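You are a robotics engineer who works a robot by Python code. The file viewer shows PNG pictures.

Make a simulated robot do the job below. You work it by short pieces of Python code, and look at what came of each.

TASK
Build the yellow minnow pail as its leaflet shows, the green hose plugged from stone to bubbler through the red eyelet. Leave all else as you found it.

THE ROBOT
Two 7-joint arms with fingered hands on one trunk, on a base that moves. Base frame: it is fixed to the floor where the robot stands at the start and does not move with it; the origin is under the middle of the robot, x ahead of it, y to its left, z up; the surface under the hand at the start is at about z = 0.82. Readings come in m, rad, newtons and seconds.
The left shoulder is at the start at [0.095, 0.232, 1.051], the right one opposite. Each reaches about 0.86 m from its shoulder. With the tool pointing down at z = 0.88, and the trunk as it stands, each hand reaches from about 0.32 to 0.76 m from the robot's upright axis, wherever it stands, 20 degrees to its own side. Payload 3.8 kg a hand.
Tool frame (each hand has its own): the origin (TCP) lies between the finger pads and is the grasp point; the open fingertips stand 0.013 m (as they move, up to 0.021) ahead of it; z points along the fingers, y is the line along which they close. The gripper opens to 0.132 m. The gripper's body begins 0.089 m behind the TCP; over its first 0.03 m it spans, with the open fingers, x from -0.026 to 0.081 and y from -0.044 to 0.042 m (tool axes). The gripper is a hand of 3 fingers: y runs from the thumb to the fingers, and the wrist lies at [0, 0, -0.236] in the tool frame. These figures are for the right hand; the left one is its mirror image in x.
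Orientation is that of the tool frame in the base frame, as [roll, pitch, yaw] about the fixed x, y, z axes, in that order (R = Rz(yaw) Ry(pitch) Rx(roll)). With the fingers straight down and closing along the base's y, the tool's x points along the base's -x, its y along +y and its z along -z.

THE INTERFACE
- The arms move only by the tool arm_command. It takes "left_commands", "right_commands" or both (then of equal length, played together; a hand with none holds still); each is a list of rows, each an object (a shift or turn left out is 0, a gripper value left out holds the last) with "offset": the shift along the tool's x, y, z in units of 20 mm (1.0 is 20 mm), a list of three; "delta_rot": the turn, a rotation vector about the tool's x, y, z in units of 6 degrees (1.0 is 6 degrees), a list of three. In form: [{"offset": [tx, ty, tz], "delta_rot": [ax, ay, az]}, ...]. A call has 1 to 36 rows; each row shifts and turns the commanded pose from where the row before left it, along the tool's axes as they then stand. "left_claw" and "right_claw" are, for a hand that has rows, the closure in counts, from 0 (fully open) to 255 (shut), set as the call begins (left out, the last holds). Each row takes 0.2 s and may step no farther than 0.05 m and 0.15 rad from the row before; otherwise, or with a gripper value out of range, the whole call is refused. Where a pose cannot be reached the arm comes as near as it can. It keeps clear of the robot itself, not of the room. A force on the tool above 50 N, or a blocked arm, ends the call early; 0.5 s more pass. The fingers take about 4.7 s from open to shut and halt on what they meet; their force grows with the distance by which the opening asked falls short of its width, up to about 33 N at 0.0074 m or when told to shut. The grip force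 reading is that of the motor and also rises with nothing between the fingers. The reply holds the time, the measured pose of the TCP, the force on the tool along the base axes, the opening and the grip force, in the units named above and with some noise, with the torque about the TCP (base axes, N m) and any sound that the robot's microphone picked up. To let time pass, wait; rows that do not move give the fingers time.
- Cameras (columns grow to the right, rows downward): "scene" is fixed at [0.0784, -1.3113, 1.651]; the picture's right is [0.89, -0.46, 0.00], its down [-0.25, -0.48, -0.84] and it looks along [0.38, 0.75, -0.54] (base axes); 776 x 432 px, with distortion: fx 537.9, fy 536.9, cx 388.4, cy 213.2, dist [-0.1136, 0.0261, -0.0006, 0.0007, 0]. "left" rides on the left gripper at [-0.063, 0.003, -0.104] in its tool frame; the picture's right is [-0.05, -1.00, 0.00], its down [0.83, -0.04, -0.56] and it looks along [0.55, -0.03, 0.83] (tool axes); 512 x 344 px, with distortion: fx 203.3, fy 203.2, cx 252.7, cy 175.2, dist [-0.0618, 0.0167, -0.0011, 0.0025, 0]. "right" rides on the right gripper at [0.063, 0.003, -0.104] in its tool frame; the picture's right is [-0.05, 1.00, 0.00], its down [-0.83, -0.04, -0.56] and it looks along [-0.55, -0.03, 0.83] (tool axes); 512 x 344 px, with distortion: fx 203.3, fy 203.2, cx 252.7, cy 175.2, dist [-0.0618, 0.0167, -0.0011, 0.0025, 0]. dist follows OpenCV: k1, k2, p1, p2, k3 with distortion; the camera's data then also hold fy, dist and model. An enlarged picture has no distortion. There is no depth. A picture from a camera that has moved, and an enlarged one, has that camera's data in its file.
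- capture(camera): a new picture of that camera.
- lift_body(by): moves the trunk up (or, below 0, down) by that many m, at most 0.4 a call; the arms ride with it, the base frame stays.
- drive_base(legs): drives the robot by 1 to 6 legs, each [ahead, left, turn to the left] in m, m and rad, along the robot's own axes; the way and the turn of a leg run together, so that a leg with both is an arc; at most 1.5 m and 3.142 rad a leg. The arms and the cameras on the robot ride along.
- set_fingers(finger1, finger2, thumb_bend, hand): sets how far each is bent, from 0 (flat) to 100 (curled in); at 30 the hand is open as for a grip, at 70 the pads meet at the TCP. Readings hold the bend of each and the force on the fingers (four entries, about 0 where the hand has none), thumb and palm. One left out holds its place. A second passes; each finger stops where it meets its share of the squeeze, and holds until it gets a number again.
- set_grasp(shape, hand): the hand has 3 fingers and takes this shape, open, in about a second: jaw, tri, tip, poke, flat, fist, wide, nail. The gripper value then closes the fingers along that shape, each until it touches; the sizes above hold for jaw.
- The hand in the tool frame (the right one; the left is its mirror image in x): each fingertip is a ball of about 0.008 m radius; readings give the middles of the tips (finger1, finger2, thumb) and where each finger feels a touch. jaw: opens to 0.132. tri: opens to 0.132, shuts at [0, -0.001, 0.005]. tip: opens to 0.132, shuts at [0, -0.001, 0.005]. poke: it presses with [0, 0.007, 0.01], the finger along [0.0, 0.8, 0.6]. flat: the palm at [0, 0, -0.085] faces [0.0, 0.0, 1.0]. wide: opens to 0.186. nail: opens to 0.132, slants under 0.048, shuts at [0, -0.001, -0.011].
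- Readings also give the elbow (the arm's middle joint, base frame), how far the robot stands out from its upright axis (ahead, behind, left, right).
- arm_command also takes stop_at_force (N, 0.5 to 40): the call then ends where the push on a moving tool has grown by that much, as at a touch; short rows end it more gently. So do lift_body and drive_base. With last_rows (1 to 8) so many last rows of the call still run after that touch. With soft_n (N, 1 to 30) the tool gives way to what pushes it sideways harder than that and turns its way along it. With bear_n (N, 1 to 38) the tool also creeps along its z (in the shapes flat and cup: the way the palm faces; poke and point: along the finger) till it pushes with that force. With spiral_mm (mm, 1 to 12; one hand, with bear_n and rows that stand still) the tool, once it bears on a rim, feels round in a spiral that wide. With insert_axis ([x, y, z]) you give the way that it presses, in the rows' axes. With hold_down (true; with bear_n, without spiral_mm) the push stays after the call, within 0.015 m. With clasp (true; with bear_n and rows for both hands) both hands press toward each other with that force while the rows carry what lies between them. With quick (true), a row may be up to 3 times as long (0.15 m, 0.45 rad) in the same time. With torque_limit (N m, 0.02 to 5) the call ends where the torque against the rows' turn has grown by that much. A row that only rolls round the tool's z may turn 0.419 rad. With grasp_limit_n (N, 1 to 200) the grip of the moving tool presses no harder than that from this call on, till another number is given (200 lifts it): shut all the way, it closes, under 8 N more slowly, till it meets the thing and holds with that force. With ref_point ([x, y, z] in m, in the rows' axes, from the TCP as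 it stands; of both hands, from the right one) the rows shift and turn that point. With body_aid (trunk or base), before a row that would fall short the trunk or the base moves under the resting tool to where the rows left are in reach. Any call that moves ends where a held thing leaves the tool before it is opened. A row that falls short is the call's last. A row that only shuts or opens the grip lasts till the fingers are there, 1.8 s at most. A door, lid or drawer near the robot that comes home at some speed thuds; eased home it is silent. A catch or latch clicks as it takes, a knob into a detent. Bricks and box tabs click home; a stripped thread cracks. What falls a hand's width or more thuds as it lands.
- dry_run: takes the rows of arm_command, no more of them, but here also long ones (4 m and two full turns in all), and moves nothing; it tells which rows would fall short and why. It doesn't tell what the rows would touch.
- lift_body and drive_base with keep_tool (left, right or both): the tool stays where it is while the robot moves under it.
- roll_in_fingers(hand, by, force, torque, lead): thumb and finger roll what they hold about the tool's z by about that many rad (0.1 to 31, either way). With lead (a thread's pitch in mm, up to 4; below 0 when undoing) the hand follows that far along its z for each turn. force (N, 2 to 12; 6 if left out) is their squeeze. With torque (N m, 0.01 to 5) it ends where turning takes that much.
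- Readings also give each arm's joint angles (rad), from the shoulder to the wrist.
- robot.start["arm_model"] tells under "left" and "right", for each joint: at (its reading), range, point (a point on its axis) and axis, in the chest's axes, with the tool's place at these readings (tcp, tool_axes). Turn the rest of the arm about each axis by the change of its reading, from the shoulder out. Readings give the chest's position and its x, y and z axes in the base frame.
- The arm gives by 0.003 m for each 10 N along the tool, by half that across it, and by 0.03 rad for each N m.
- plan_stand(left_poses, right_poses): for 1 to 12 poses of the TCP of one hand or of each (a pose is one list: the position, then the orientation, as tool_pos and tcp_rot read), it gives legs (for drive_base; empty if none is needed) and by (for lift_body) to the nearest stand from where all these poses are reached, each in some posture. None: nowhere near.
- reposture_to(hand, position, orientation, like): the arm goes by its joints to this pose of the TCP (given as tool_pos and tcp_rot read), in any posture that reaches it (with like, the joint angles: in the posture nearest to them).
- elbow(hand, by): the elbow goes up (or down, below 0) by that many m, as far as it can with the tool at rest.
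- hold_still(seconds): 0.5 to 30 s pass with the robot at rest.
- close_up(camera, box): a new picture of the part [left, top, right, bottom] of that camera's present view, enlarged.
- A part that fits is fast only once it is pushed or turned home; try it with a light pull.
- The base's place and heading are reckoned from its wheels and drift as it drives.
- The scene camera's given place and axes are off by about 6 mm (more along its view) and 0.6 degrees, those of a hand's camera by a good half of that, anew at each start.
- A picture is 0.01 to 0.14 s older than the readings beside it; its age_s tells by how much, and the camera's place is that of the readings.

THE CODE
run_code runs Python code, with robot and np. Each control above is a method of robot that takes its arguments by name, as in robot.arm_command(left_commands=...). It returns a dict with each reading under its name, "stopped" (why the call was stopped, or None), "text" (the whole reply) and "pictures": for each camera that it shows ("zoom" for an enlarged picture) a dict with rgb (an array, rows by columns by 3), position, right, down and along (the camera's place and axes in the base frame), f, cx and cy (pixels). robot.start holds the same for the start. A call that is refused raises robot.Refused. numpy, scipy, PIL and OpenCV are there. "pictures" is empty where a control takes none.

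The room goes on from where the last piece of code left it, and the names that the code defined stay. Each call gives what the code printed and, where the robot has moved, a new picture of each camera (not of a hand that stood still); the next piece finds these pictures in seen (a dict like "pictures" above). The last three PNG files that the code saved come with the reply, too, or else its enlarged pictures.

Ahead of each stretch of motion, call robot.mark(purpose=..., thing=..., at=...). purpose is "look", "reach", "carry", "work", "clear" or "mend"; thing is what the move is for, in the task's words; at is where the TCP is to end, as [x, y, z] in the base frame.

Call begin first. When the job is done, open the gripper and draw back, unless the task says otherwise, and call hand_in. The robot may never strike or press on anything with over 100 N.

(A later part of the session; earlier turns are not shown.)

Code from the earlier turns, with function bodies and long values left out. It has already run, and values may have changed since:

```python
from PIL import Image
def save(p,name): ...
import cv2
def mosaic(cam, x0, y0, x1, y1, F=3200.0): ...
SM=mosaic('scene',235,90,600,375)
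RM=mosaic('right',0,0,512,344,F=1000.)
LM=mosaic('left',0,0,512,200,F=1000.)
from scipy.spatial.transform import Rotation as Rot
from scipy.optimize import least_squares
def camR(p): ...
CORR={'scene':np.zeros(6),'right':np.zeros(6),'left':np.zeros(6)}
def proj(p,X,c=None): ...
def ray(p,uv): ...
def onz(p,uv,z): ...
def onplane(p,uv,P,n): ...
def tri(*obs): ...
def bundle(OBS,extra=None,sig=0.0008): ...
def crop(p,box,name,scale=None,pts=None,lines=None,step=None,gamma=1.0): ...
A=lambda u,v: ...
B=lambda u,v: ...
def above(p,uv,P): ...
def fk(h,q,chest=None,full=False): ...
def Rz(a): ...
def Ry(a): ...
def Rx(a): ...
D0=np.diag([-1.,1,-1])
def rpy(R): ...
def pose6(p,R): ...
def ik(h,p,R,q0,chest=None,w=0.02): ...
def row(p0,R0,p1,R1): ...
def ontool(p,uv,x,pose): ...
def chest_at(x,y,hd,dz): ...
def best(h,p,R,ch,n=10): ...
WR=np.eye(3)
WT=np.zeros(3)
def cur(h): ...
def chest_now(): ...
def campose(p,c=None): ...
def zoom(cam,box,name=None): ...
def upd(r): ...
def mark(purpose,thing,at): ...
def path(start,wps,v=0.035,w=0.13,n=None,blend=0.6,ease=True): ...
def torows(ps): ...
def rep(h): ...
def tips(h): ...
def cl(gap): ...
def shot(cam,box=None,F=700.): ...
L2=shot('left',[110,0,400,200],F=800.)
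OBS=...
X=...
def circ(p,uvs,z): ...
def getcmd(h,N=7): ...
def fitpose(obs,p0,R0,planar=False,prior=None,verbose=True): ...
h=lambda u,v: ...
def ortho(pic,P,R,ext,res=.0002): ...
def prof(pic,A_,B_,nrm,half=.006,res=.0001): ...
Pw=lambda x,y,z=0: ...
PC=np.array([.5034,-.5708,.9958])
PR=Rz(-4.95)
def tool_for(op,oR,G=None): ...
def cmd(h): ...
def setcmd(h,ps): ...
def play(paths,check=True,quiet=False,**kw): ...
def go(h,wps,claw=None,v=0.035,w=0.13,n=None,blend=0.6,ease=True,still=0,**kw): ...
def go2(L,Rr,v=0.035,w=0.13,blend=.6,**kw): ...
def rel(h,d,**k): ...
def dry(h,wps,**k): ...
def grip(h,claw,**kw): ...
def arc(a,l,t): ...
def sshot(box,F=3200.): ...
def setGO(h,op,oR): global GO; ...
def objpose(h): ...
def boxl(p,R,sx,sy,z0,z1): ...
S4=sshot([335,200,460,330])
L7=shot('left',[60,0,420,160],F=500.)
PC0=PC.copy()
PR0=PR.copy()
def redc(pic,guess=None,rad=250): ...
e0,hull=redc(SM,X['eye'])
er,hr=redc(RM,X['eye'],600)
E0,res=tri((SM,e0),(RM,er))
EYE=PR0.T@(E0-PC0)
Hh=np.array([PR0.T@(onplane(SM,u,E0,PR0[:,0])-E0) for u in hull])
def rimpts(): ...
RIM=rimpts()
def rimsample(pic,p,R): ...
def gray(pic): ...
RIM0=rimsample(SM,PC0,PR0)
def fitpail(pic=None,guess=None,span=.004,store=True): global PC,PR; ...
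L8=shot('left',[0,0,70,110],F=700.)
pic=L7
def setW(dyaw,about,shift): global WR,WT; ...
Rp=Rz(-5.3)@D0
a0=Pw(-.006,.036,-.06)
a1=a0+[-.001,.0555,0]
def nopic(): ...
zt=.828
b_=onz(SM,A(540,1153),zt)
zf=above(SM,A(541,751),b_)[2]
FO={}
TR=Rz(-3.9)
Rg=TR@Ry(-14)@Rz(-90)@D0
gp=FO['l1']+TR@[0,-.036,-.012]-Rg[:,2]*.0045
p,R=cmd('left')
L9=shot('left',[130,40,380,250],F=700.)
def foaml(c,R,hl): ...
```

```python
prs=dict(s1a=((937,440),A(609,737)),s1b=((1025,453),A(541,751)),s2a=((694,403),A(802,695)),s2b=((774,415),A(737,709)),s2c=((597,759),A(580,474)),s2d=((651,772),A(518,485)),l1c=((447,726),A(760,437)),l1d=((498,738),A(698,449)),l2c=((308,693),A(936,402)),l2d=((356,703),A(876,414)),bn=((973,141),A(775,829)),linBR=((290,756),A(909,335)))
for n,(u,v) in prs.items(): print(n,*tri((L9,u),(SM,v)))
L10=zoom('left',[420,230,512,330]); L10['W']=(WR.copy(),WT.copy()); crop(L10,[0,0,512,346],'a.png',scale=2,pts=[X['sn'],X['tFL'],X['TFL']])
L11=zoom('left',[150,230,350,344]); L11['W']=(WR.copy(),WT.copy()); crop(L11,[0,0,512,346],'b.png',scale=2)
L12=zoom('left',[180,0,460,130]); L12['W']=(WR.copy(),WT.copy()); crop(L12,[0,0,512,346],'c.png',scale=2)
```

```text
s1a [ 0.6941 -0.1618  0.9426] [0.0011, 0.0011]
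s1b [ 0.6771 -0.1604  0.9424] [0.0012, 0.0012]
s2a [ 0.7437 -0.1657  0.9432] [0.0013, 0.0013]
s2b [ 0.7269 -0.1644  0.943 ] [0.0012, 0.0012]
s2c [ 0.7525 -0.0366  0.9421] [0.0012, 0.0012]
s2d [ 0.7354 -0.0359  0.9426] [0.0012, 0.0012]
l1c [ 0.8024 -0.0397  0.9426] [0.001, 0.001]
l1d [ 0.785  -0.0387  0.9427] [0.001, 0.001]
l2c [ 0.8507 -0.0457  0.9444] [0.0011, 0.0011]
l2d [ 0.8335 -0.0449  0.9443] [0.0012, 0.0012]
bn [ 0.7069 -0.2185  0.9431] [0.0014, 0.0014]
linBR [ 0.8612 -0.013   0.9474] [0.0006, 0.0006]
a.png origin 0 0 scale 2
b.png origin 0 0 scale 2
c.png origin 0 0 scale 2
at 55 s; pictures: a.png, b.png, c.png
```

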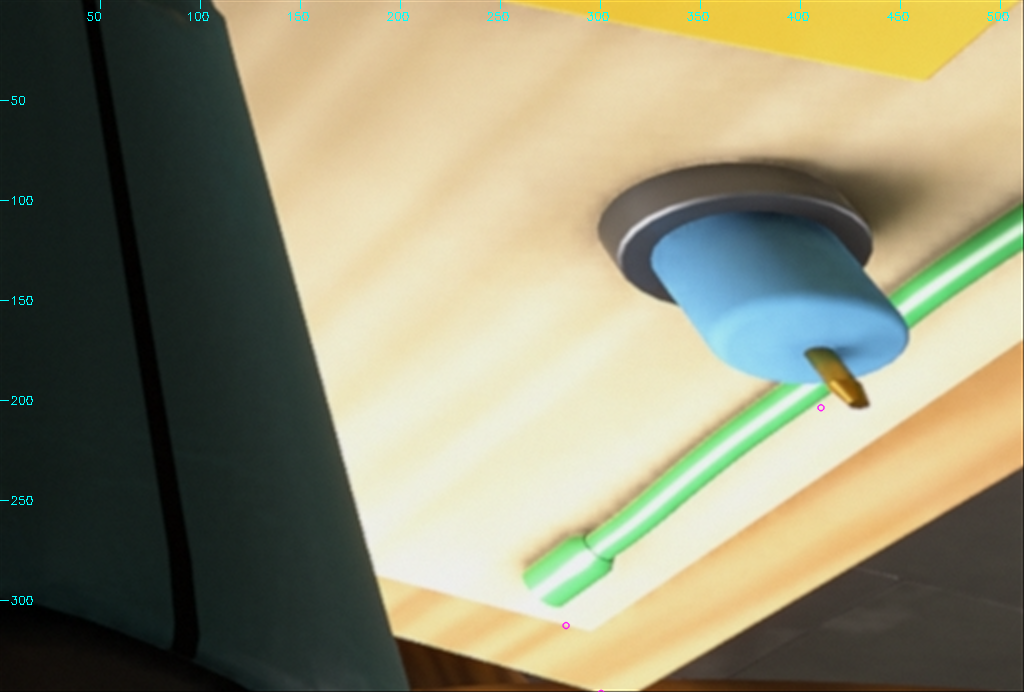

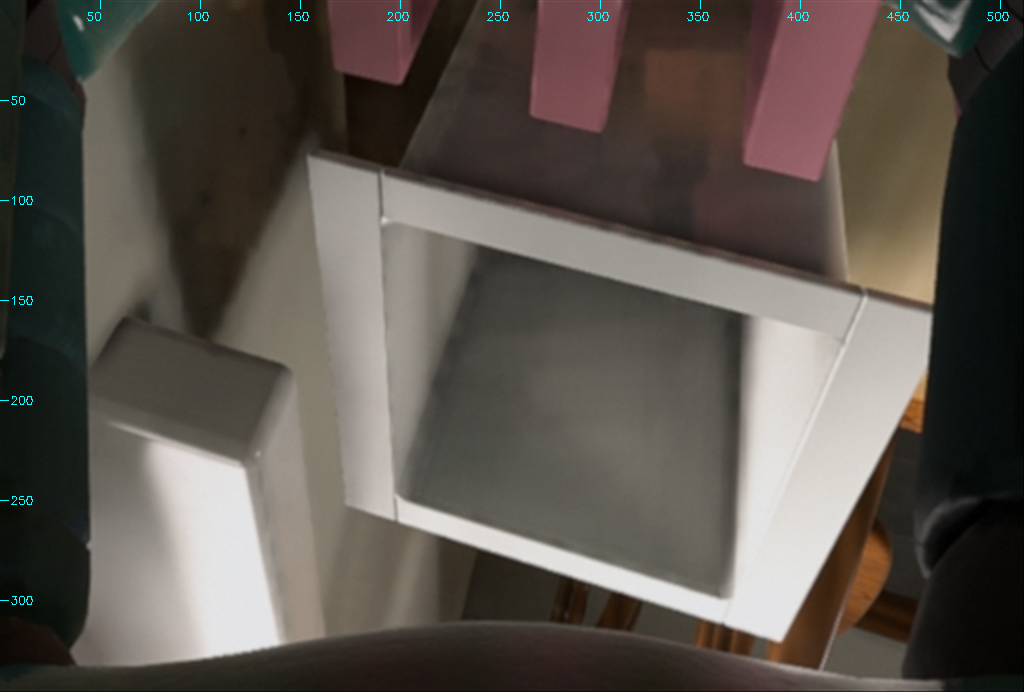

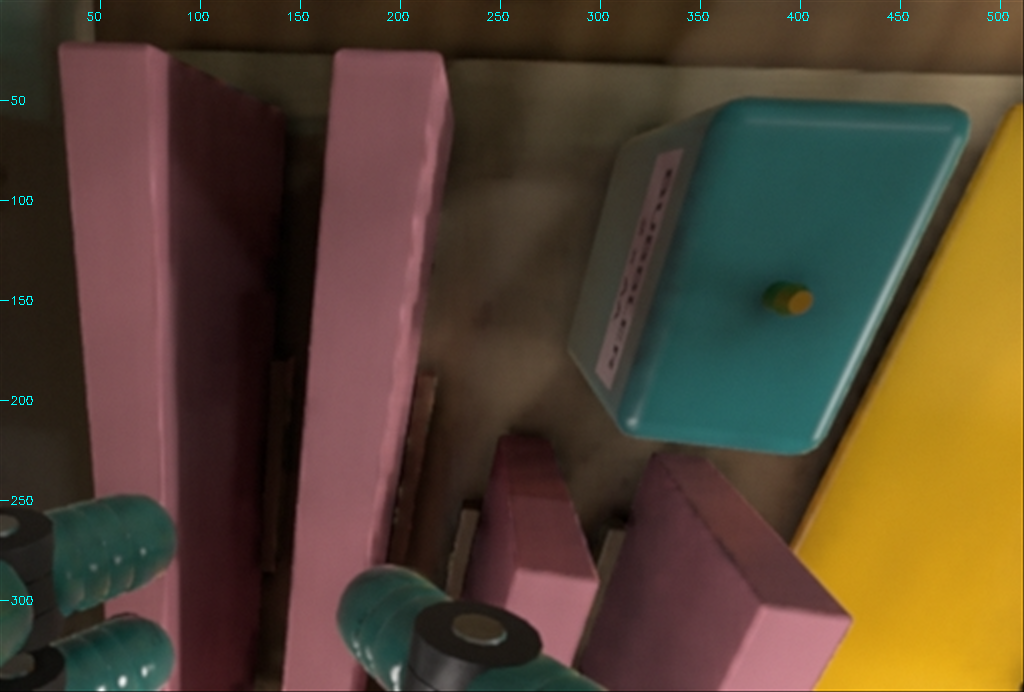

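```python
def Wof(x,about): 
    R=Rz(np.degrees(x[2])); c=np.array([*about,0.]); return R,c-R@c+[x[0],x[1],0]
def bundle2(OBS,pics,about,w0,wsig,extra,sig=.0007):
    names=[n for n in sorted(set(o[0] for o in OBS)) if sum(o[0]==n for o in OBS)>1]
    X0={n:tri(*[(o[1],o[2]) for o in OBS if o[0]==n])[0] for n in names}
    cams=['scene','right','left']
    def un(x): return {c:x[6*i:6*i+6] for i,c in enumerate(cams)},{n:x[21+3*i:24+3*i] for i,n in enumerate(names)}
    def res(x):
        C,X=un(x); r=[]; W=Wof(x[18:21],about)
        for p in pics: p['W']=W
        cache={}
        for n,p,uv in OBS:
            if n in X:
                if id(p) not in cache: cache[id(p)]=campose(p,C[p['cam']])
                o,R=cache[id(p)]; d=R@np.array([(uv[0]-p['cx'])/p['f'],(uv[1]-p['cy'])/p['f'],1]); d/=np.linalg.norm(d); e=X[n]-o
                r+=list((e-d*(e@d))/sig)
        r+=list(C['scene']/[.004,.004,.008,.007,.007,.007])
        for c in('right','left'): r+=list(C[c]/[.002,.002,.004,.004,.004,.004])
        r+=list((x[18:21]-w0)/wsig); r+=list(extra(C,X))
        return np.array(r)
    s=least_squares(res,np.concatenate([CORR[c] for c in cams]+[w0]+[X0[n] for n in names]),loss='soft_l1',f_scale=2,max_nfev=25); res(s.x)
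    return un(s.x)+(s,)
L9['W']=(WR,WT)
OBS2=OBS+[(n,L9,np.array(u,float)) for n,(u,v) in prs.items()]+[(n,SM,v) for n,(u,v) in prs.items() if n!='bn']
OBS2+=[('sn',L10,h(859,404)),('tFL',L10,h(587,632)),('lFL',L10,h(928,79)),('tFR',L8,np.array((197,525))/1.2),('hR',L8,np.array((88,438))/1.2),('lFR',L8,np.array((66,294))/1.2),
 ('linBL',L11,h(346,506)),('linBL',SM,A(574,50)),('linFL',L11,h(781,642)),('linFL',SM,A(47,141))]
def ex(C,X):
    r=[(X[a][2]-X[b][2])/.0004 for a,b in [('h1','h2'),('h1','fBR'),('fFL','fFR'),('fFL','fBR'),('lFL','lFR'),('lFL','lBL'),('lBR','lFR'),('TFL','TFR'),('tFL','tFR'),('pFL','pFR'),('pFL','pBL'),('linBL','linBR'),('linFL','linBR')]+[('s1a',k) for k in('s1b','s2a','s2b','s2c','s2d','l1c','l1d','l2c','l2d')]]
    return r
C,X2,s=bundle2(OBS2,[L7,L8,L9,L10,L11,L12],(.5,-.61),np.array([.0006,.0034,0.]),np.array([.001,.001,.02]),ex)
print(C,s.cost,s.x[18:21]); CORR.update(C); WR,WT=Wof(s.x[18:21],(.5,-.61))
for n in X2: print(n,X2[n],((X2[n]-X[n])*1000).round(1) if n in X else '')
X=X2
zf=X['s1a'][2]
print([onz(L12,h(*u),zf) for u in [(60,44),(153,44),(337,49),(440,53)]]); nopic()
```

```text
{'scene': array([-0.0032,  0.0038, -0.0059, -0.0041,  0.0015,  0.0052]), 'right': array([-0.0003, -0.0011, -0.0012,  0.0053, -0.0009, -0.0045]), 'left': array([0.0005, 0.0028, 0.0038, 0.0096, 0.0009, 0.0034])} 20.28849287928213 [0.0009 0.0042 0.0072]
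TFL [0.3747 0.2924 0.8187] [-2.4 -1.5 -0.7]
TFR [ 0.2843 -0.7225  0.8186] [-2.4 -0.5 -0.7]
bn [ 0.7058 -0.2142  0.9382] [-2.6 -0.7 -1.2]
eye [ 0.4069 -0.6233  0.974 ] [-2.3 -0.5 -1. ]
fBR [ 0.6681 -0.0002  0.8461] [-3.1 -1.7 -0.6]
fFL [0.5157 0.2269 0.8459] [-2.8 -1.4 -0.6]
fFR [0.5013 0.011  0.8459] [-2.7 -1.2 -0.7]
h1 [0.594  0.1419 0.8461] [-3.1 -2.  -0.5]
h2 [0.5904 0.0859 0.846 ] [-3.  -1.9 -0.5]
hR [ 0.4076 -0.2161  0.8345] [-2.4 -0.8 -1.3]
kIL [ 0.4211 -0.4708  0.8889] [-2.3 -0.6 -1. ]
kIR [ 0.4141 -0.5353  0.8919] [-2.3 -0.5 -1. ]
kOL [ 0.3743 -0.4662  0.8895] [-2.3 -0.6 -1. ]
kOR [ 0.3685 -0.5314  0.8907] [-2.3 -0.6 -1. ]
l1c [ 0.802  -0.0351  0.9394] 
l1d [ 0.7846 -0.034   0.9394] 
l2c [ 0.8519 -0.0384  0.9394] 
l2d [ 0.8343 -0.0378  0.9394] 
lBL [ 0.6537 -0.0175  0.8408] [-3.2 -1.7 -0.7]
lBR [ 0.6377 -0.2468  0.8408] [-3.  -1.1 -0.8]
lFL [ 0.4745 -0.0065  0.8408] [-2.6 -1.5 -0.8]
lFR [ 0.4595 -0.2354  0.8408] [-2.5 -1.  -0.7]
linBL [0.8753 0.2032 0.9435] 
linBR [ 0.8614 -0.0074  0.9436] 
linFL [0.7143 0.2125 0.9437] 
pBL [ 0.5957 -0.4662  0.9949] [-2.6 -0.5 -1.2]
pFL [ 0.4243 -0.4507  0.9949] [-2.2 -0.5 -1.1]
pFR [ 0.4053 -0.6755  0.9948] [-2.1 -0.6 -0.9]
pbFR [ 0.4044 -0.6744  0.8217] [-2.5 -0.5 -0.9]
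s1a [ 0.6934 -0.1572  0.9394] 
s1b [ 0.6763 -0.1559  0.9394] 
s2a [ 0.7433 -0.1606  0.9394] 
s2b [ 0.7263 -0.1595  0.9394] 
s2c [ 0.7518 -0.0326  0.9394] 
s2d [ 0.7348 -0.0314  0.9395] 
sn [0.4705 0.0578 0.8705] [-2.6 -1.6 -0.8]
tFL [0.4113 0.2427 0.827 ] [-2.4 -1.  -0.8]
tFR [ 0.3782 -0.2371  0.827 ] [-2.3 -0.5 -0.8]
[array([ 0.8376, -0.2543,  0.9394]), array([ 0.82  , -0.2534,  0.9394]), array([ 0.7876, -0.2513,  0.9394]), array([ 0.7706, -0.25  ,  0.9394])]
at 55 s; pictures: n.png
```

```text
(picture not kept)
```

```python
CT={}
for hnd,pic in(('left',LM),('right',RM)):
    p_=np.array(robot.start[hnd+'_tool_pos']); R_=Rot.from_euler('xyz',robot.start[hnd+'_tcp_rot']).as_matrix()
    CT[hnd]=(R_.T@(pic['position']-p_),R_.T@camR(pic))
print(CT)
def toolpose_of(pic):
    t,Rc=CT[pic['cam']]; R=camR(pic)@Rc.T; p=pic['position']-R@t; wr,wt=pic.get('W',(WR,WT)); return wr@p+wt,wr@R
def ball(pic,c,r=.008):
    o,_=campose(pic); d=(c-o)/np.linalg.norm(c-o); u=np.cross(d,[0.3,0.5,1]); u/=np.linalg.norm(u); v=np.cross(d,u)
    return [c+r*(np.cos(t)*u+np.sin(t)*v) for t in np.linspace(0,2*np.pi,33)]
def tw(pic,T): p,R=toolpose_of(pic); return np.array(T)@R.T+p
T2=[[-0.012,0.0269,0.005],[0.012,0.0269,0.005],[0,-0.0282,0.004]]; T0=np.array([[0.012,0.074,0.005],[-0.012,0.074,0.005],[0,-0.075,0.004]])
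crop(L2,[300,500,900,800],'a.png',scale=2,lines=[ball(L2,c) for c in tw(L2,T2)])
crop(LM,[550,620,2150,1050],'b.png',scale=.8,lines=[ball(LM,c) for c in tw(LM,T0)])
crop(RM,[550,620,2150,1050],'b2.png',scale=.8,lines=[ball(RM,c) for c in tw(RM,T0)])
def stack(names,out,hor=False):
    ims=[np.array(Image.open(n)) for n in names]
    if hor: H=max(i.shape[0] for i in ims); im=np.concatenate([np.pad(i,((0,H-i.shape[0]),(0,0),(0,0))) for i in ims],1)
    else: W=max(i.shape[1] for i in ims); im=np.concatenate([np.pad(i,((0,0),(0,W-i.shape[1]),(0,0))) for i in ims],0)
    import os
    for n in names: os.remove(n)
    Image.fromarray(im).save(out)
stack(['b.png','b2.png'],'bb.png')
crop(SM,[180,480,480,800],'c1.png',scale=2,lines=[ball(SM,c) for c in tw(RM,T0)])
crop(S4,[300,60,600,380],'c2.png',scale=2,lines=[ball(S4,c) for c in tw(L7,[[-0.012,0.022,0.005],[0.012,0.022,0.005],[0,-0.023,0.004]])])
stack(['c1.png','c2.png'],'cc.png',True)
```

```text
{'left': (array([-0.0625,  0.0037, -0.1037]), array([[-0.0538,  0.8302,  0.5549],
       [-0.9986, -0.0439, -0.0311],
       [-0.0014, -0.5557,  0.8314]])), 'right': (array([ 0.0633,  0.0015, -0.1031]), array([[-0.0532, -0.8301, -0.555 ],
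       [ 0.9986, -0.0438, -0.0302],
       [ 0.0007, -0.5559,  0.8313]]))}
a.png origin 300 500 scale 2
b.png origin 550 620 scale 0.8
b2.png origin 550 620 scale 0.8
c1.png origin 180 480 scale 2
c2.png origin 300 60 scale 2
at 55 s; pictures: a.png, bb.png, cc.png
```

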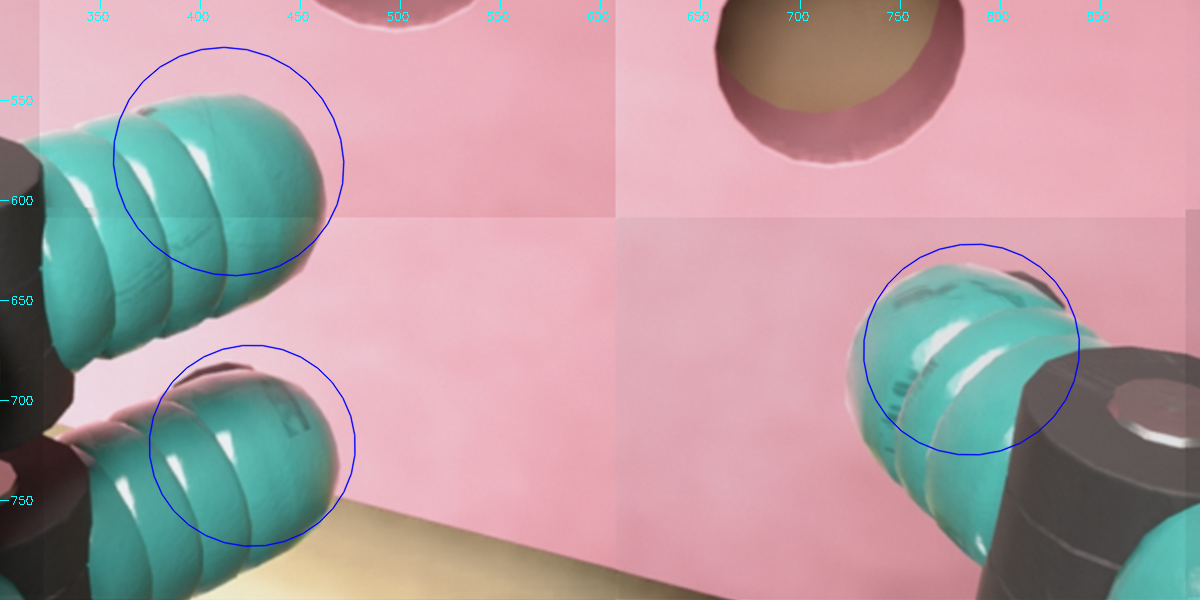

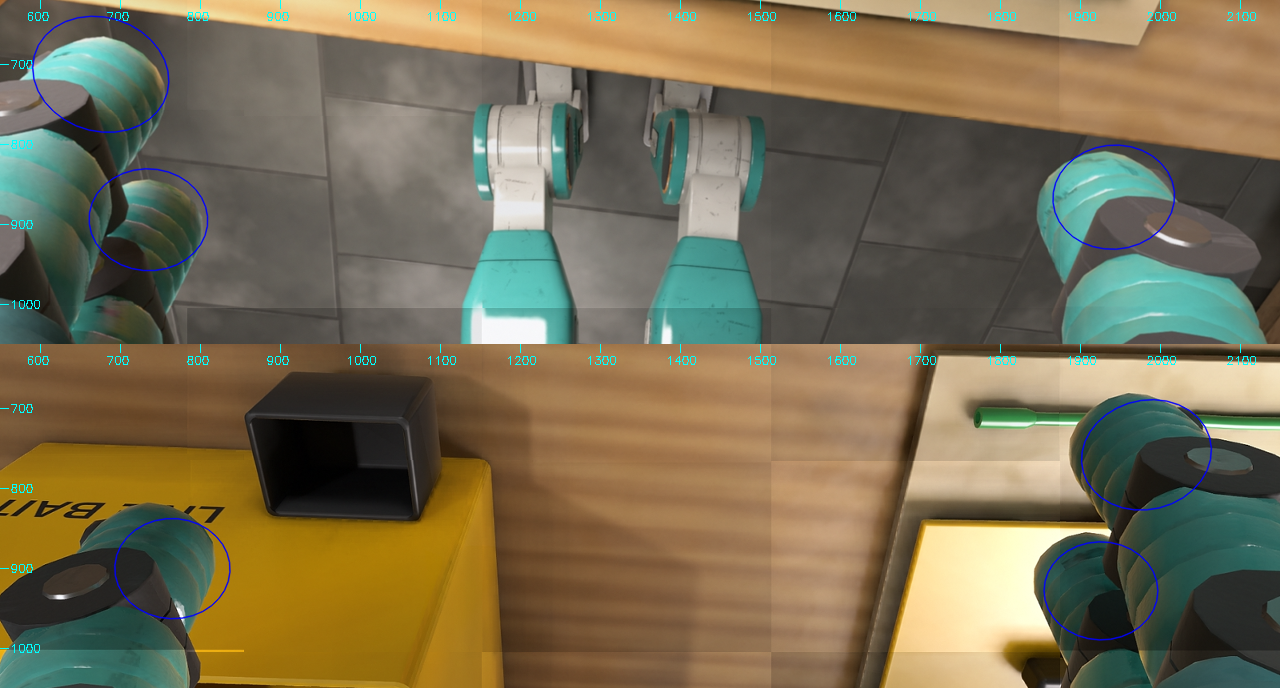

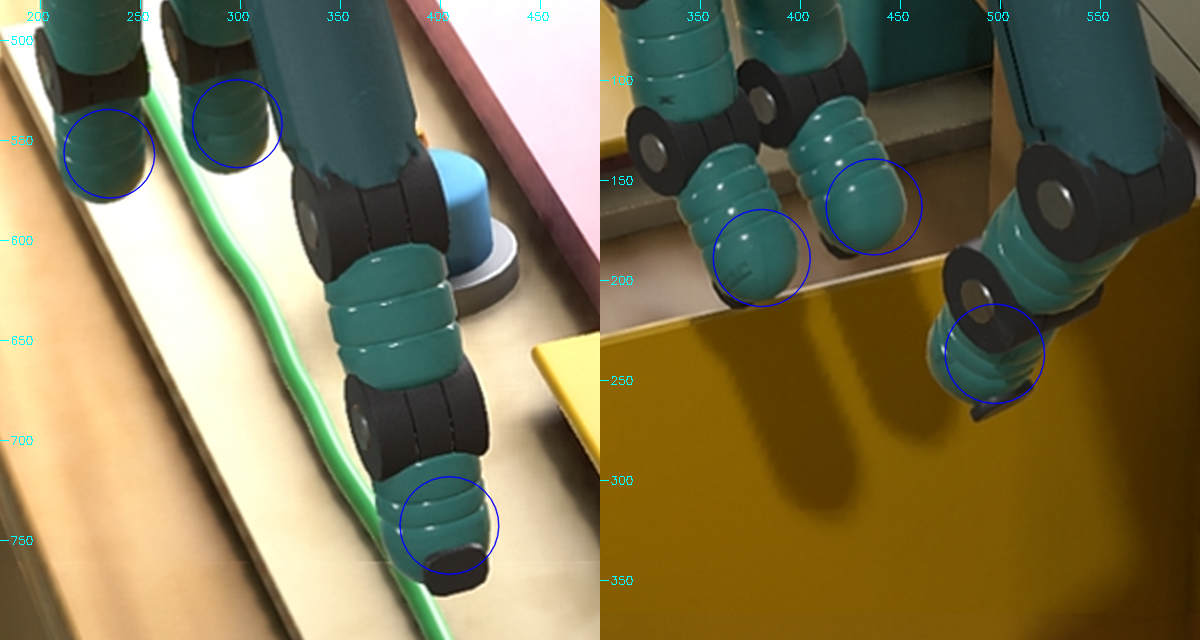

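```python
FT=[]  # (picture, picture giving the tool pose, tool point, uv)
for T,uv in zip(T2,[(409,601),(421.5,731.5),(780.5,687.5)]): FT.append((L2,L2,np.array(T),np.array(uv)))
for pic,tp_,TT,ds,sc in((LM,LM,T0*[-1,1,1],[(0,18),(0,10),(-12,9)],.8),(RM,RM,T0,[(-16,-9),(-12,-11),(-20,-12)],.8),(SM,RM,T0,[(-7,6),(-12,7),(-12,5)],2),(S4,L7,np.array([[-0.012,0.022,0.005],[0.012,0.022,0.005],[0,-0.023,0.004]]),[(-13,-1),(-10,-1),(-15,0)],2)):
    for T,d in zip(TT,ds): FT.append((pic,tp_,T,proj(pic,tw(tp_,T))+np.array(d)/sc))
def ex2(C,X):
    r=ex(C,X)
    for pic,tp_,T,uv in FT:
        P=tw(tp_,T); o,R=campose(pic,C[pic['cam']]); d=R@np.array([(uv[0]-pic['cx'])/pic['f'],(uv[1]-pic['cy'])/pic['f'],1]); d/=np.linalg.norm(d); e=P-o
        r+=list((e-d*(e@d))/(.0005 if pic['cam']!='scene' else .0008))
    return r
C,X2,s=bundle2(OBS2,[L7,L8,L9,L10,L11,L12],(.5,-.61),np.array([.0006,.0034,0.]),np.array([.001,.001,.02]),ex2)
print(C,s.cost,s.x[18:21]); CORR.update(C); WR,WT=Wof(s.x[18:21],(.5,-.61)); X=X2
print({n:X[n].round(4).tolist() for n in X})
print('tips res mm',(np.linalg.norm(s.fun[-3*len(FT):].reshape(-1,3),axis=1)*.5).round(1))
zf=X['s1a'][2]
ends=[onz(L12,h(*u),zf) for u in [(60,44),(153,44),(337,49),(440,53)]]; print(ends)
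FO['l1']=(X['l1c']+X['l1d']+ends[2]+ends[3])/4; FO['l2']=(X['l2c']+X['l2d']+ends[0]+ends[1])/4
FO['s2']=sum(X['s2'+k] for k in 'abcd')/4; FO['s1']=(X['s1a']+X['s1b'])/2+TR@[0,.0645,0]; print(FO)
E1,res=tri((SM,e0),(RM,er)); dE=E1-E0; print('eyelet shift',dE); E0=E1; PC0=PC0+dE; PC=PC+dE; RIM0=rimsample(SM,PC0,PR0); fitpail(); nopic()
```

```text
{'scene': array([-0.0018,  0.0027, -0.0018, -0.0043,  0.0011,  0.0062]), 'right': array([ 0.0026,  0.0005, -0.0003,  0.0054, -0.0044, -0.0047]), 'left': array([ 0.0014,  0.0007,  0.003 ,  0.007 , -0.0001,  0.0027])} 34.90675863693693 [0.0006 0.0061 0.0054]
{'TFL': [0.3763, 0.2913, 0.8198], 'TFR': [0.2858, -0.721, 0.8198], 'bn': [0.7062, -0.2141, 0.9387], 'eye': [0.4086, -0.6219, 0.9743], 'fBR': [0.6695, 0.0003, 0.8465], 'fFL': [0.5171, 0.2261, 0.8464], 'fFR': [0.5026, 0.0107, 0.8465], 'h1': [0.5957, 0.1417, 0.8464], 'h2': [0.5921, 0.086, 0.8464], 'hR': [0.4094, -0.2152, 0.8353], 'kIL': [0.4229, -0.4693, 0.889], 'kIR': [0.4159, -0.5338, 0.8921], 'kOL': [0.3762, -0.4646, 0.8896], 'kOR': [0.3703, -0.5298, 0.8909], 'l1c': [0.8018, -0.0368, 0.9404], 'l1d': [0.7845, -0.0357, 0.9404], 'l2c': [0.8514, -0.0402, 0.9404], 'l2d': [0.834, -0.0395, 0.9404], 'lBL': [0.6552, -0.017, 0.8412], 'lBR': [0.6389, -0.246, 0.8412], 'lFL': [0.476, -0.0067, 0.8413], 'lFR': [0.4612, -0.2345, 0.8413], 'linBL': [0.8751, 0.2009, 0.9445], 'linBR': [0.8609, -0.0094, 0.9446], 'linFL': [0.7148, 0.2103, 0.9447], 'pBL': [0.5973, -0.4647, 0.995], 'pFL': [0.4263, -0.449, 0.9949], 'pFR': [0.407, -0.6741, 0.995], 'pbFR': [0.4058, -0.673, 0.8226], 's1a': [0.6939, -0.1581, 0.9404], 's1b': [0.677, -0.1567, 0.9403], 's2a': [0.7434, -0.1616, 0.9404], 's2b': [0.7266, -0.1604, 0.9404], 's2c': [0.752, -0.0343, 0.9404], 's2d': [0.7351, -0.033, 0.9404], 'sn': [0.4719, 0.0573, 0.8706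], 'tFL': [0.4129, 0.2417, 0.828], 'tFR': [0.38, -0.2362, 0.8279]}
tips res mm [1.  0.4 0.3 0.7 0.2 0.8 0.6 0.3 0.4 0.4 0.3 0.3 0.2 0.3 0.3]
[array([ 0.8366, -0.2544,  0.9404]), array([ 0.8191, -0.2535,  0.9404]), array([ 0.7871, -0.2513,  0.9404]), array([ 0.7703, -0.25  ,  0.9404])]
{'s1': array([ 0.6898, -0.0931,  0.9403]), 's2': array([ 0.7392, -0.0973,  0.9404]), 'l1': array([ 0.7859, -0.1435,  0.9404]), 'l2': array([ 0.8353, -0.1469,  0.9404])}
eyelet shift [-0.0005  0.0009 -0.0007]
pail [ 0.5093 -0.5738  0.9951] yaw -5.39 score 0.87 moved [ 0.0064 -0.0039]
at 55 s; pictures: n.png
```

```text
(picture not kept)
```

```python
gp=FO['l1']+TR@[0,-.036,-.0115]-Rg[:,2]*.0045
mark('reach','long side foam',gp)
go('left',[(gp+[0,0,.035],Rg),(gp,Rg)],v=.015)
grip('left',255,grasp_limit_n=6); print(tips('left'))
save(zoom('left',[130,40,380,250]),'a.png')
```

```text
left t 56.8 p [ 0.782  -0.1802  0.9329] x [ 0.063  0.998 -0.001] z [ 0.238 -0.016 -0.971] F [0.0, 0.1, -0.3] T [0.01, 0.01, 0.04] gap 0.0273 gf 0.0 ff [0.0, 0.0, 0.0, 0.0, 0.0, 0.0] 
   q [1.347, 1.641, -1.337, 1.744, -1.609, 1.154, -2.227] bend [62.0, 61.0, 62.0] tips [[-0.0119, 0.0223, 0.0046], [0.0119, 0.0223, 0.005], [-0.0002, -0.0234, 0.0043]]
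  > left joints allow a turn about the tool's z of: [0.698, -5.236]
left t 57.8 p [ 0.7819 -0.18    0.933 ] x [0.063 0.998 0.   ] z [ 0.238 -0.015 -0.971] F [0.0, 0.2, 0.1] T [0.01, 0.01, -0.02] gap 0.0142 gf 5.7 ff [2.2, 2.0, 0.0, 0.0, 4.2, 0.0] 
   q [1.347, 1.642, -1.335, 1.744, -1.609, 1.154, -2.227] bend [66.0, 66.0, 65.0] tips [[-0.0118, 0.0153, 0.0043], [0.0118, 0.0146, 0.0052], [0.0001, -0.017, 0.0035]]
  > left_touch: [[-0.0109, 0.0089, 0.0041], [0.013, 0.0091, 0.0038], [-0.0005, -0.0099, 0.0061]]
  > left joints allow a turn about the tool's z of: [0.698, -5.236]
[[ 0.797  -0.1927  0.9325]
 [ 0.798  -0.1692  0.9314]
 [ 0.7663 -0.1789  0.9256]]
at 58 s; pictures: scene, left, a.png
```

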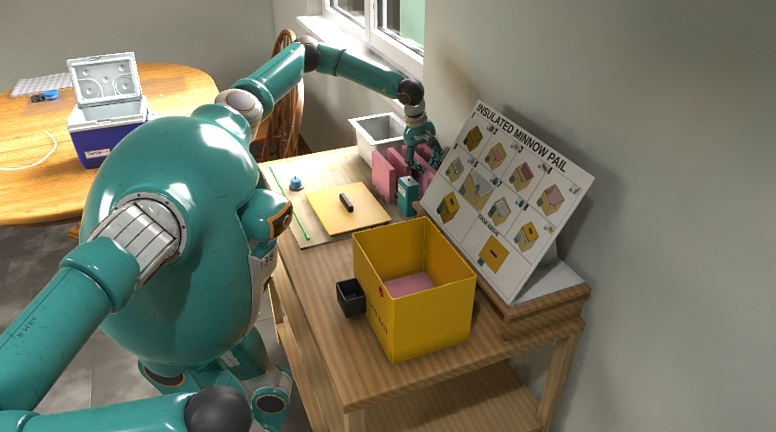

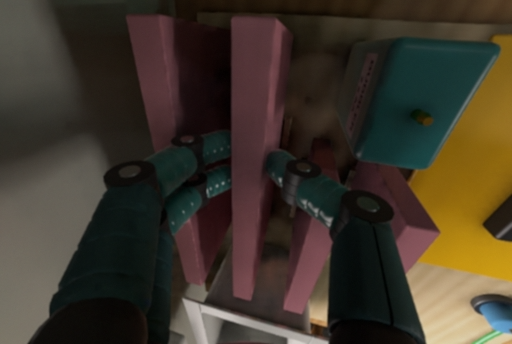

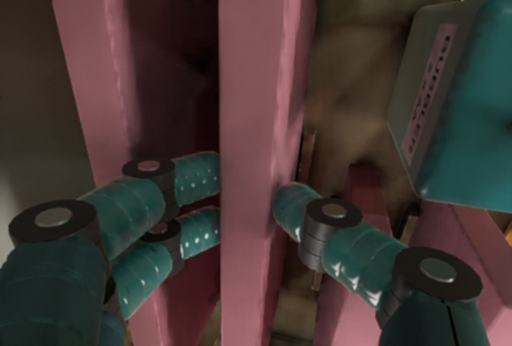

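```python
setGO('left',FO['l1']+[-.0012,0,0],TR)
tp,tR=tool_for(Pw(.036,0,.112+.015),PR)
mark('carry','long side foam',tp-[0,0,.168])
p,R=cmd('left')
go('left',[(p+[0,0,.025],None)],n=3,ease=False,quiet=True)
go('left',[(p+[0,0,.15],None),([.63,-.26,1.125],None),(tp+[0,.05,.012],tR),(tp,tR)],v=.035)
S5=sshot([345,120,460,280]); op,oR=objpose('left')
crop(S5,[0,0,1000,1150],'a.png',scale=.9,lines=foaml(op,oR,.108))
L5=zoom('left',[150,0,360,344]); crop(L5,[130,0,380,346],'b.png',scale=2.5,lines=foaml(op,oR,.108)[:1]+[[Pw(-.085,.11),Pw(.085,.11),Pw(.085,-.05)]])
stack(['a.png','b.png'],'ab.png',True)
```

```text
left t 63.4 p [ 0.541  -0.6144  1.1144] x [0.086 0.996 0.001] z [ 0.237 -0.02  -0.971] F [-0.1, -0.4, 0.4] T [-0.01, -0.01, 0.01] gap 0.0141 gf 6.1 ff [2.9, 2.5, 0.0, 0.0, 5.3, 0.0] 
   q [2.051, 0.55, -1.258, 1.449, -1.485, 1.738, -1.375] bend [66.0, 66.0, 66.0] tips [[-0.0115, 0.0149, 0.0062], [0.0118, 0.0146, 0.0052], [0.0001, -0.017, 0.0035]]
  > left_touch: [[-0.0113, 0.0093, 0.0037], [0.0116, 0.0093, 0.0041], [-0.0002, -0.01, 0.0062]]
  > left joints allow a turn about the tool's z of: [1.571, -4.363]
a.png origin 0 0 scale 0.9
b.png origin 130 0 scale 2.5
at 63 s; pictures: scene, left, ab.png
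```

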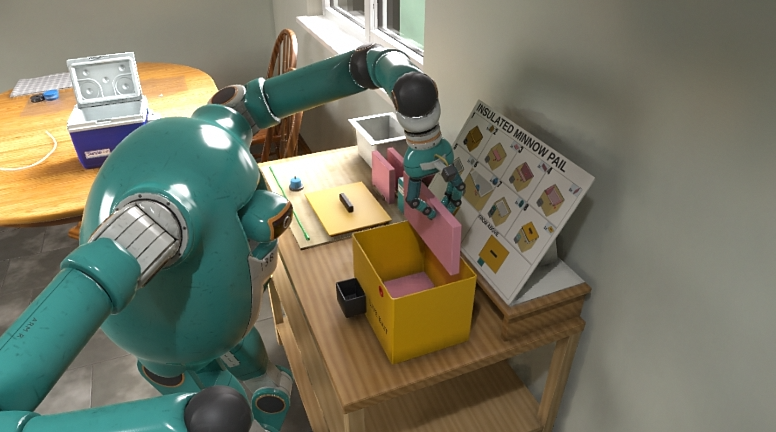

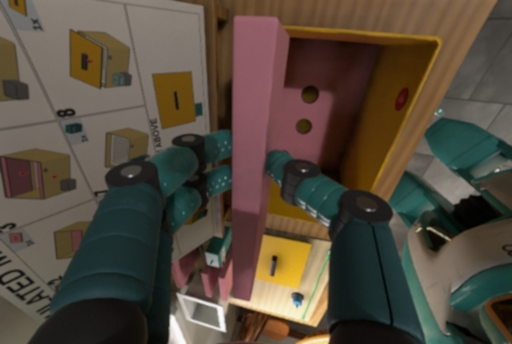

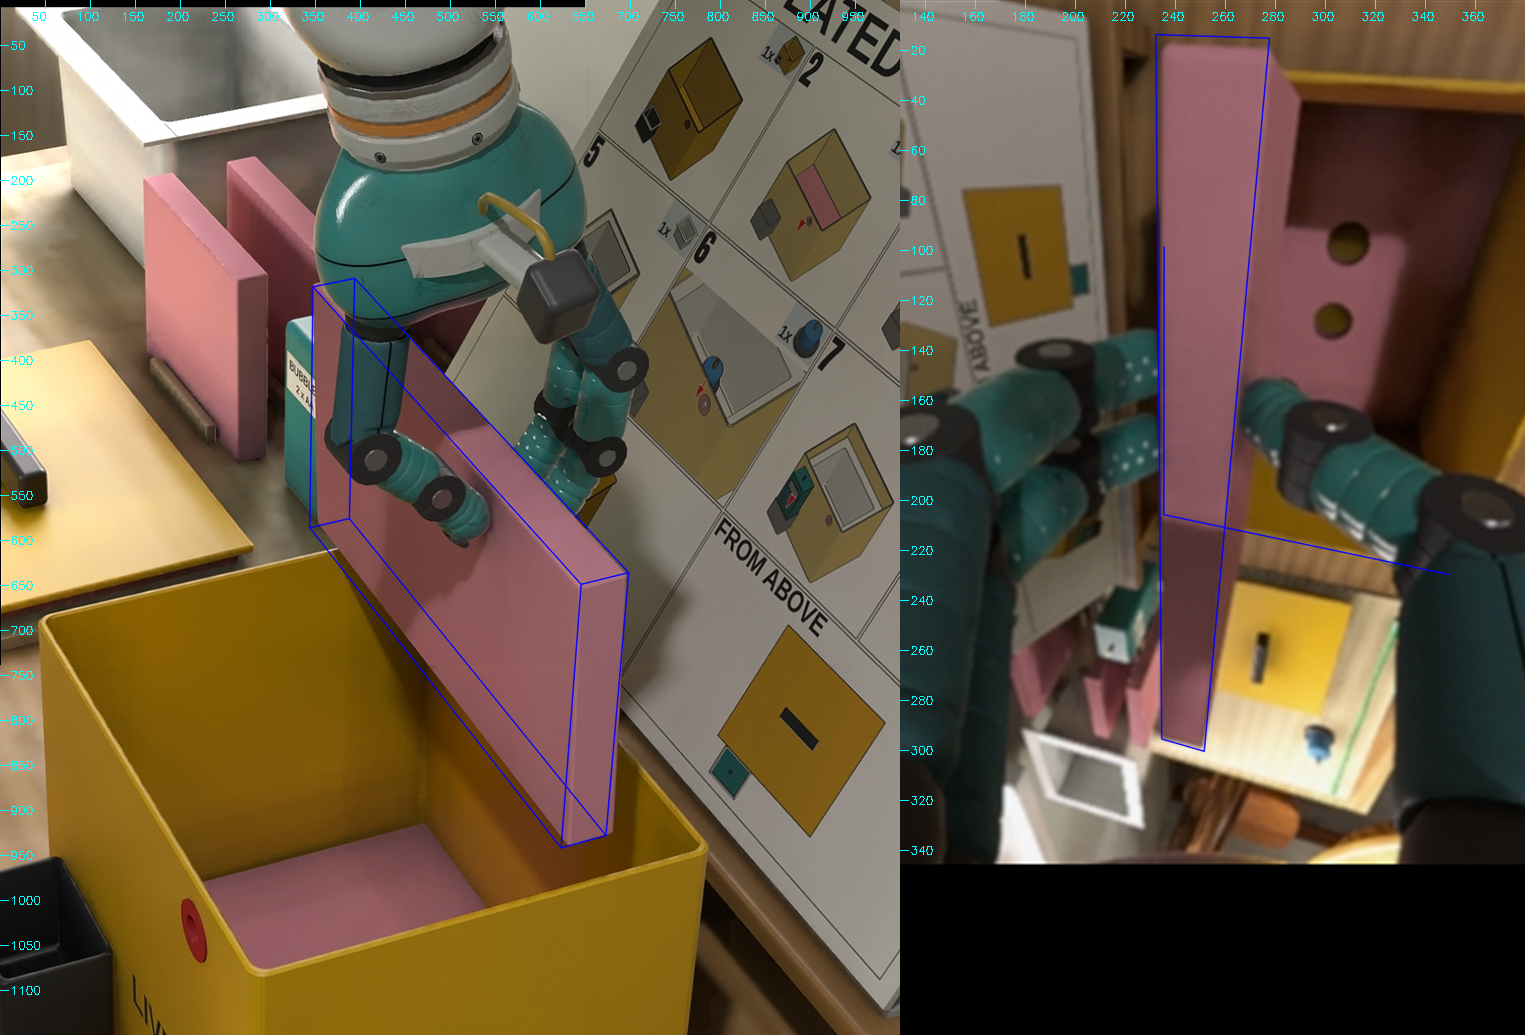

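```python
s9=lambda u,v:np.array([u,v])/.9; l5=lambda u,v:np.array([130+(u-900)/2.5,v/2.5])
def fobs(L,H,t=.0085): return [(S5,s9(581,584),[-t,-L,0]),(S5,s9(628,572),[t,-L,0]),(S5,s9(566,845),[-t,-L,-H]),(S5,s9(612,832),[t,-L,-H]),(S5,s9(314,286),[-t,L,0]),(S5,s9(318,523),[-t,L,-H]),(L5,l5(1162,44),[t,-L,0]),(L5,l5(1268,47),[-t,-L,0]),(L5,l5(1300,95),[-t,-L,-H]),(L5,l5(1162,738),[t,L,0]),(L5,l5(1204,748),[-t,L,0])]
for L,H in[(.107,.111),(.108,.111),(.107,.110)]: fp,fR=fitpose(fobs(L,H),op,oR); print(PR.T@(fp-PC))
print([PR.T@(onz(L5,l5(*u),PC[2])-PC) for u in [(1295,73),(1520,84),(1297,84),(1520,95)]]); nopic()
```

```text
fit p [ 0.5447 -0.5779  1.1218] rpy [ 0.56 -1.96 -5.23] res mm [-0.6  0.5 -0.8  0.1  0.7  0.4 -0.1  0.2 -0.   0.   0.2  1.  -1.  -0.2  0.1  0.2  0.6  0.2 -0.3  0.7 -0.2  0.9]
[ 0.0356 -0.0008  0.1266]
fit p [ 0.545  -0.5769  1.1214] rpy [ 0.33 -1.95 -5.37] res mm [-0.6  0.4 -0.8  0.1  0.9  0.6  0.1  0.5 -0.4 -0.2  0.   0.8 -1.  -0.1  0.1  0.4  0.6 -0.2 -0.5  0.7 -0.5  0.8]
[0.0358 0.0002 0.1262]
fit p [ 0.5447 -0.578   1.1215] rpy [ 0.52 -1.85 -5.23] res mm [-0.5  0.7 -0.7  0.4  0.6 -0.2 -0.2 -0.3  0.   0.3  0.1  0.6 -0.9 -0.2  0.1  0.2  0.7  0.  -0.2  0.4 -0.2  0.6]
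[ 0.0356 -0.0008  0.1264]
[array([ 0.036 , -0.1138,  0.    ]), array([-0.0386, -0.1137,  0.    ]), array([ 0.0348, -0.1106,  0.    ]), array([-0.0397, -0.1108,  0.    ])]
at 63 s; pictures: n.png
```

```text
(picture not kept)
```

```python
setGO('left',[.5448,-.5775,1.1215],Rot.from_euler('xyz',[.45,-1.9,-5.3],degrees=True).as_matrix())
ZF=.8425; HF=.111
def fo(x,y,zb,R=None): P=Pw(x,y); P[2]=zb+HF; return tool_for(P,PR if R is None else R)
r=go('left',[fo(.035,-.0005,PC[2]+.006),fo(.035,-.0005,PC[2]-.006)],v=.005,ease=False,stop_at_force=1.5,quiet=True)
if not r['stopped']:
    go('left',[fo(.035,-.0005,ZF+.008)],v=.02,quiet=True)
    r=go('left',[fo(.035,-.0005,ZF-.001)],v=.002,ease=False,stop_at_force=1.2)
op,oR=objpose('left'); print(PR.T@(op-PC),op[2]-HF,np.degrees(rpy(oR)))
S5=zoom('scene',[340,180,490,300]); crop(S5,[120,0,660,436],'a.png',scale=1.6,lines=foaml(op,oR,.1075)[:1]); cmd('left');
```

```text
left t 67.7 p [ 0.5384 -0.6145  0.9572] x [ 0.088  0.996 -0.007] z [ 0.207 -0.025 -0.978] F [-0.7, -1.2, 1.9] T [0.04, -0.02, 0.05] gap 0.0143 gf 5.7 ff [3.9, 3.0, 0.0, 0.0, 6.8, 0.1] 
   q [1.81, 0.504, -1.391, 1.562, -1.677, 1.524, -1.274] bend [66.0, 65.0, 66.0] tips [[-0.0116, 0.0151, 0.0049], [0.0117, 0.0159, 0.0042], [-0.0005, -0.0148, 0.004]]
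STOPPED: stopped in row 1 (left hand): the force on the tool changed by as much as was asked; the commanded pose now lies on the row's line, as far along as the tool got
  > left_touch: [[-0.0113, 0.0097, 0.0047], [0.0121, 0.0103, 0.005], [-0.0001, -0.0092, 0.0038]]
  > left joints allow a turn about the tool's z of: [1.571, -4.363]
  > stopped in row 1 (left hand): the force on the tool changed by as much as was asked; the commanded pose now lies on the row's line, as far along as the tool got
[ 0.0334 -0.0007 -0.0311] 0.8529830185557443 [-0.0188 -0.1839 -5.4112]
a.png origin 120 0 scale 1.6
at 68 s; pictures: scene, left, a.png
```

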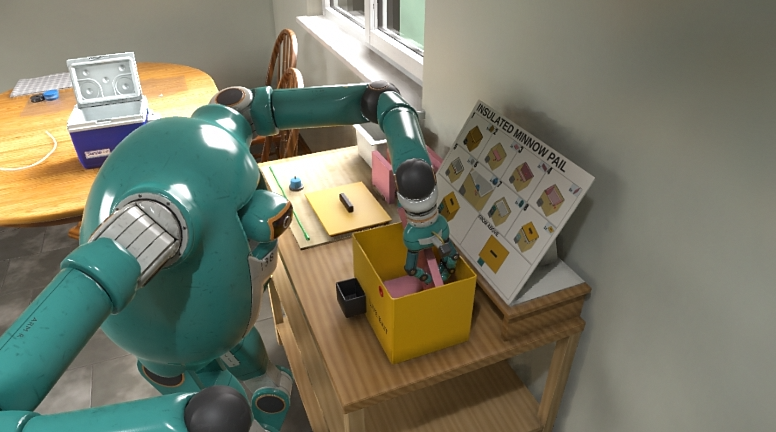

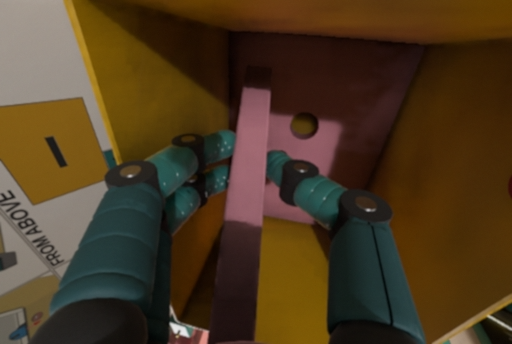

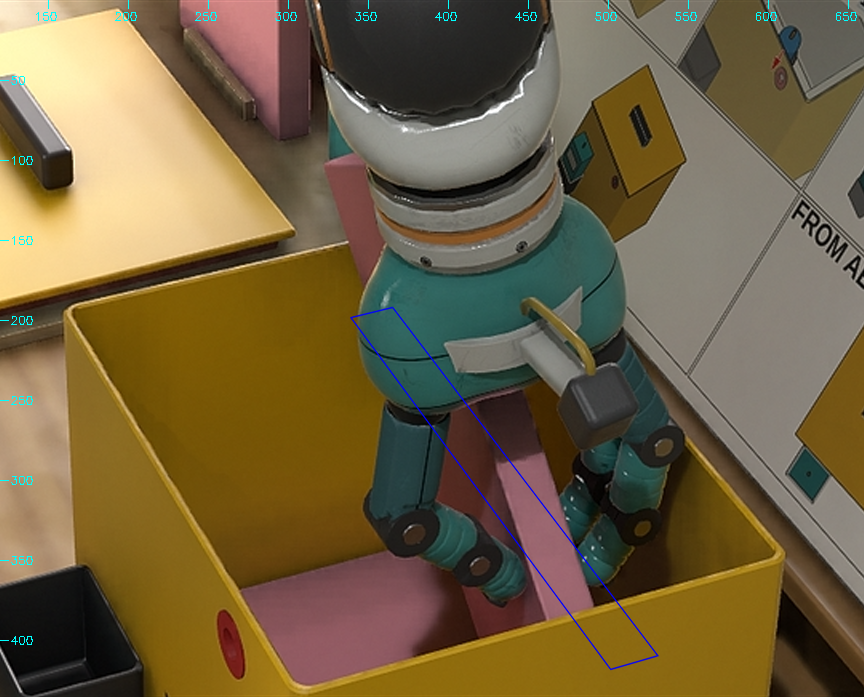

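```python
S5=fitpail(sshot([335,170,460,280])); crop(S5,[50,50,1000,850],'a.png',scale=1.1)
L5=zoom('left',[150,0,360,344]); crop(L5,[130,0,380,346],'b.png',scale=2.5,gamma=.6); stack(['a.png','b.png'],'ab.png',True)
```

```text
pail [ 0.5092 -0.5738  0.9951] yaw -5.38 score 0.6 moved [ 0.0063 -0.0039]
a.png origin 50 50 scale 1.1
b.png origin 130 0 scale 2.5
at 68 s; pictures: ab.png
```

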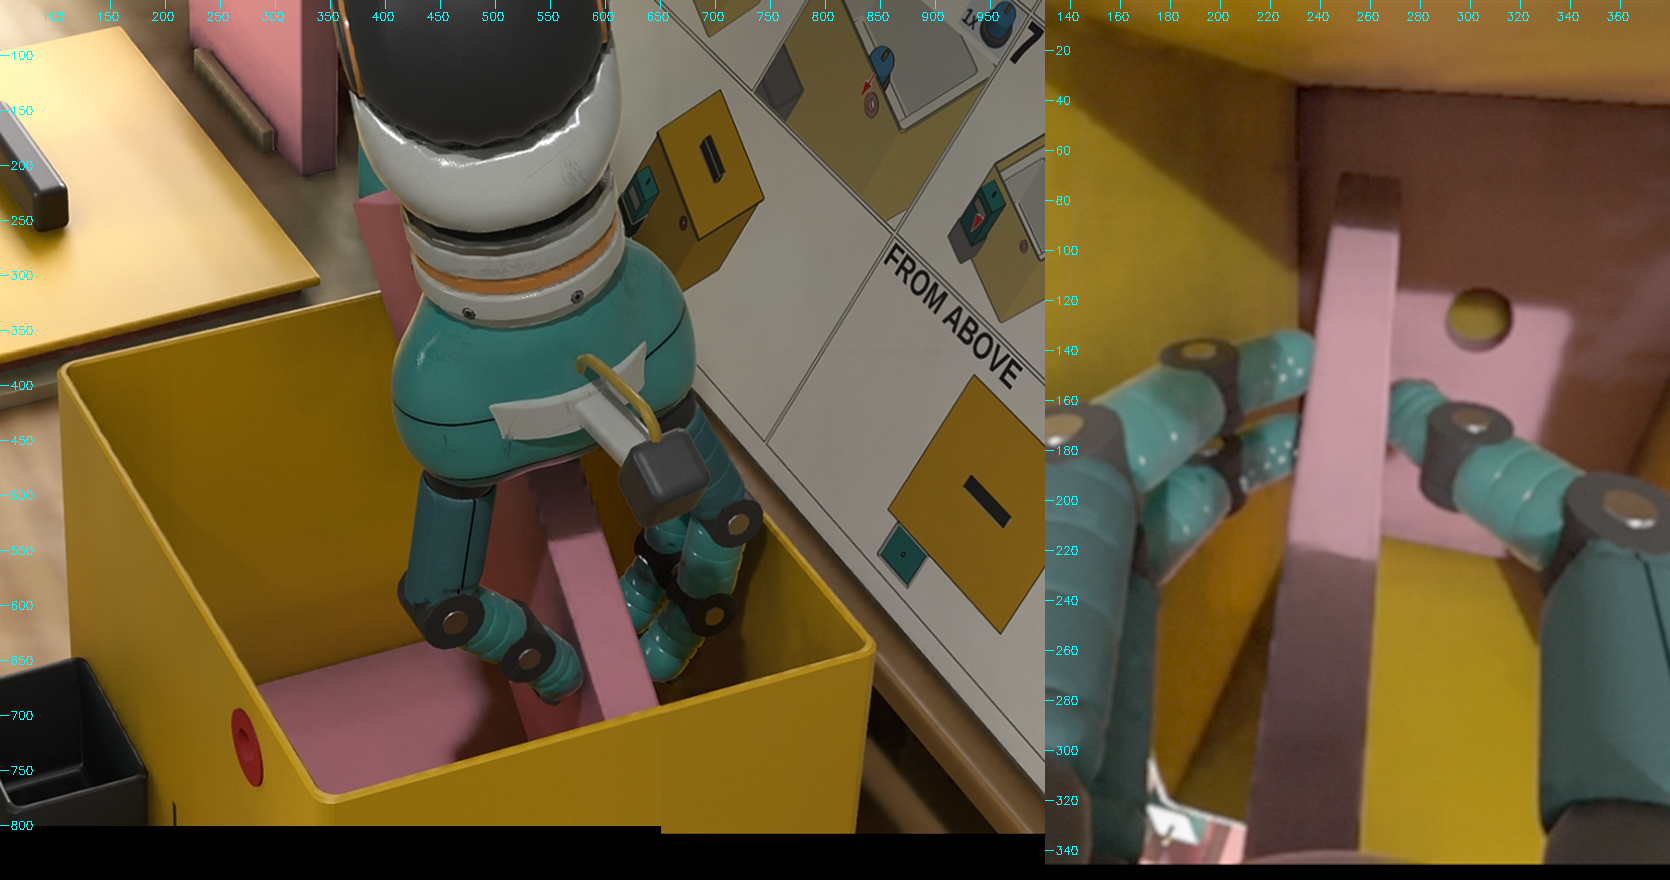

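```python
s9=lambda u,v:np.array([50+u/1.1,50+v/1.1]); l5=lambda u,v:np.array([130+(u-1045)/2.5,v/2.5])
t,L,H=.0085,.1075,.111
En=[[-t,-L,0],[-t,0,0]]; Ef=[[t,-L,0],[t,0,0]]
ob=[(S5,s9(353,205),[-t,L,0]),(S5,s9(606,718),En),(S5,s9(527,478),En),(S5,s9(659,704),Ef),(S5,s9(579,463),Ef),(L5,l5(1339,174),[t,-L,0]),(L5,l5(1400,177),[-t,-L,0]),(L5,l5(1247,850),Ef),(L5,l5(1361,850),En)]
p,R=cur('left')
fp,fR=fitpose(ob,op+[0,-.01,.02],PR@Rx(40))
for c in([0,-L,0],[0,L,0],[0,L,-H],[0,-L,-H]): P=fp+fR@c; print(c,(PR.T@(P-PC))[:2],P[2])
print('tips in foam',(tips('left')-fp)@fR); print('tcp in pail',PR.T@(p-PC)); nopic()
```

```text
fit p [ 0.539  -0.5769  0.9922] rpy [ 35.14 -13.64  -9.24] res mm [ 6.4 -3.8 -2.1  6.5 -2.6  6.2 -2.7 -1.3  0.2  0.3  5.3 -3.6]
[0, -0.1075, 0] [ 0.0386 -0.089 ] 0.9320705539247125
[0, 0.1075, 0] [0.0213 0.0884] 1.052319514594733
[0, 0.1075, -0.111] [0.047  0.1507] 0.9641084251714861
[0, -0.1075, -0.111] [ 0.0643 -0.0267] 0.8438594645014654
tips in foam [[ 0.0128 -0.0624 -0.0059]
 [ 0.0119 -0.0428 -0.0186]
 [-0.0178 -0.054  -0.0095]]
tcp in pail [ 0.0329 -0.0378 -0.0379]
at 68 s; pictures: n.png
```

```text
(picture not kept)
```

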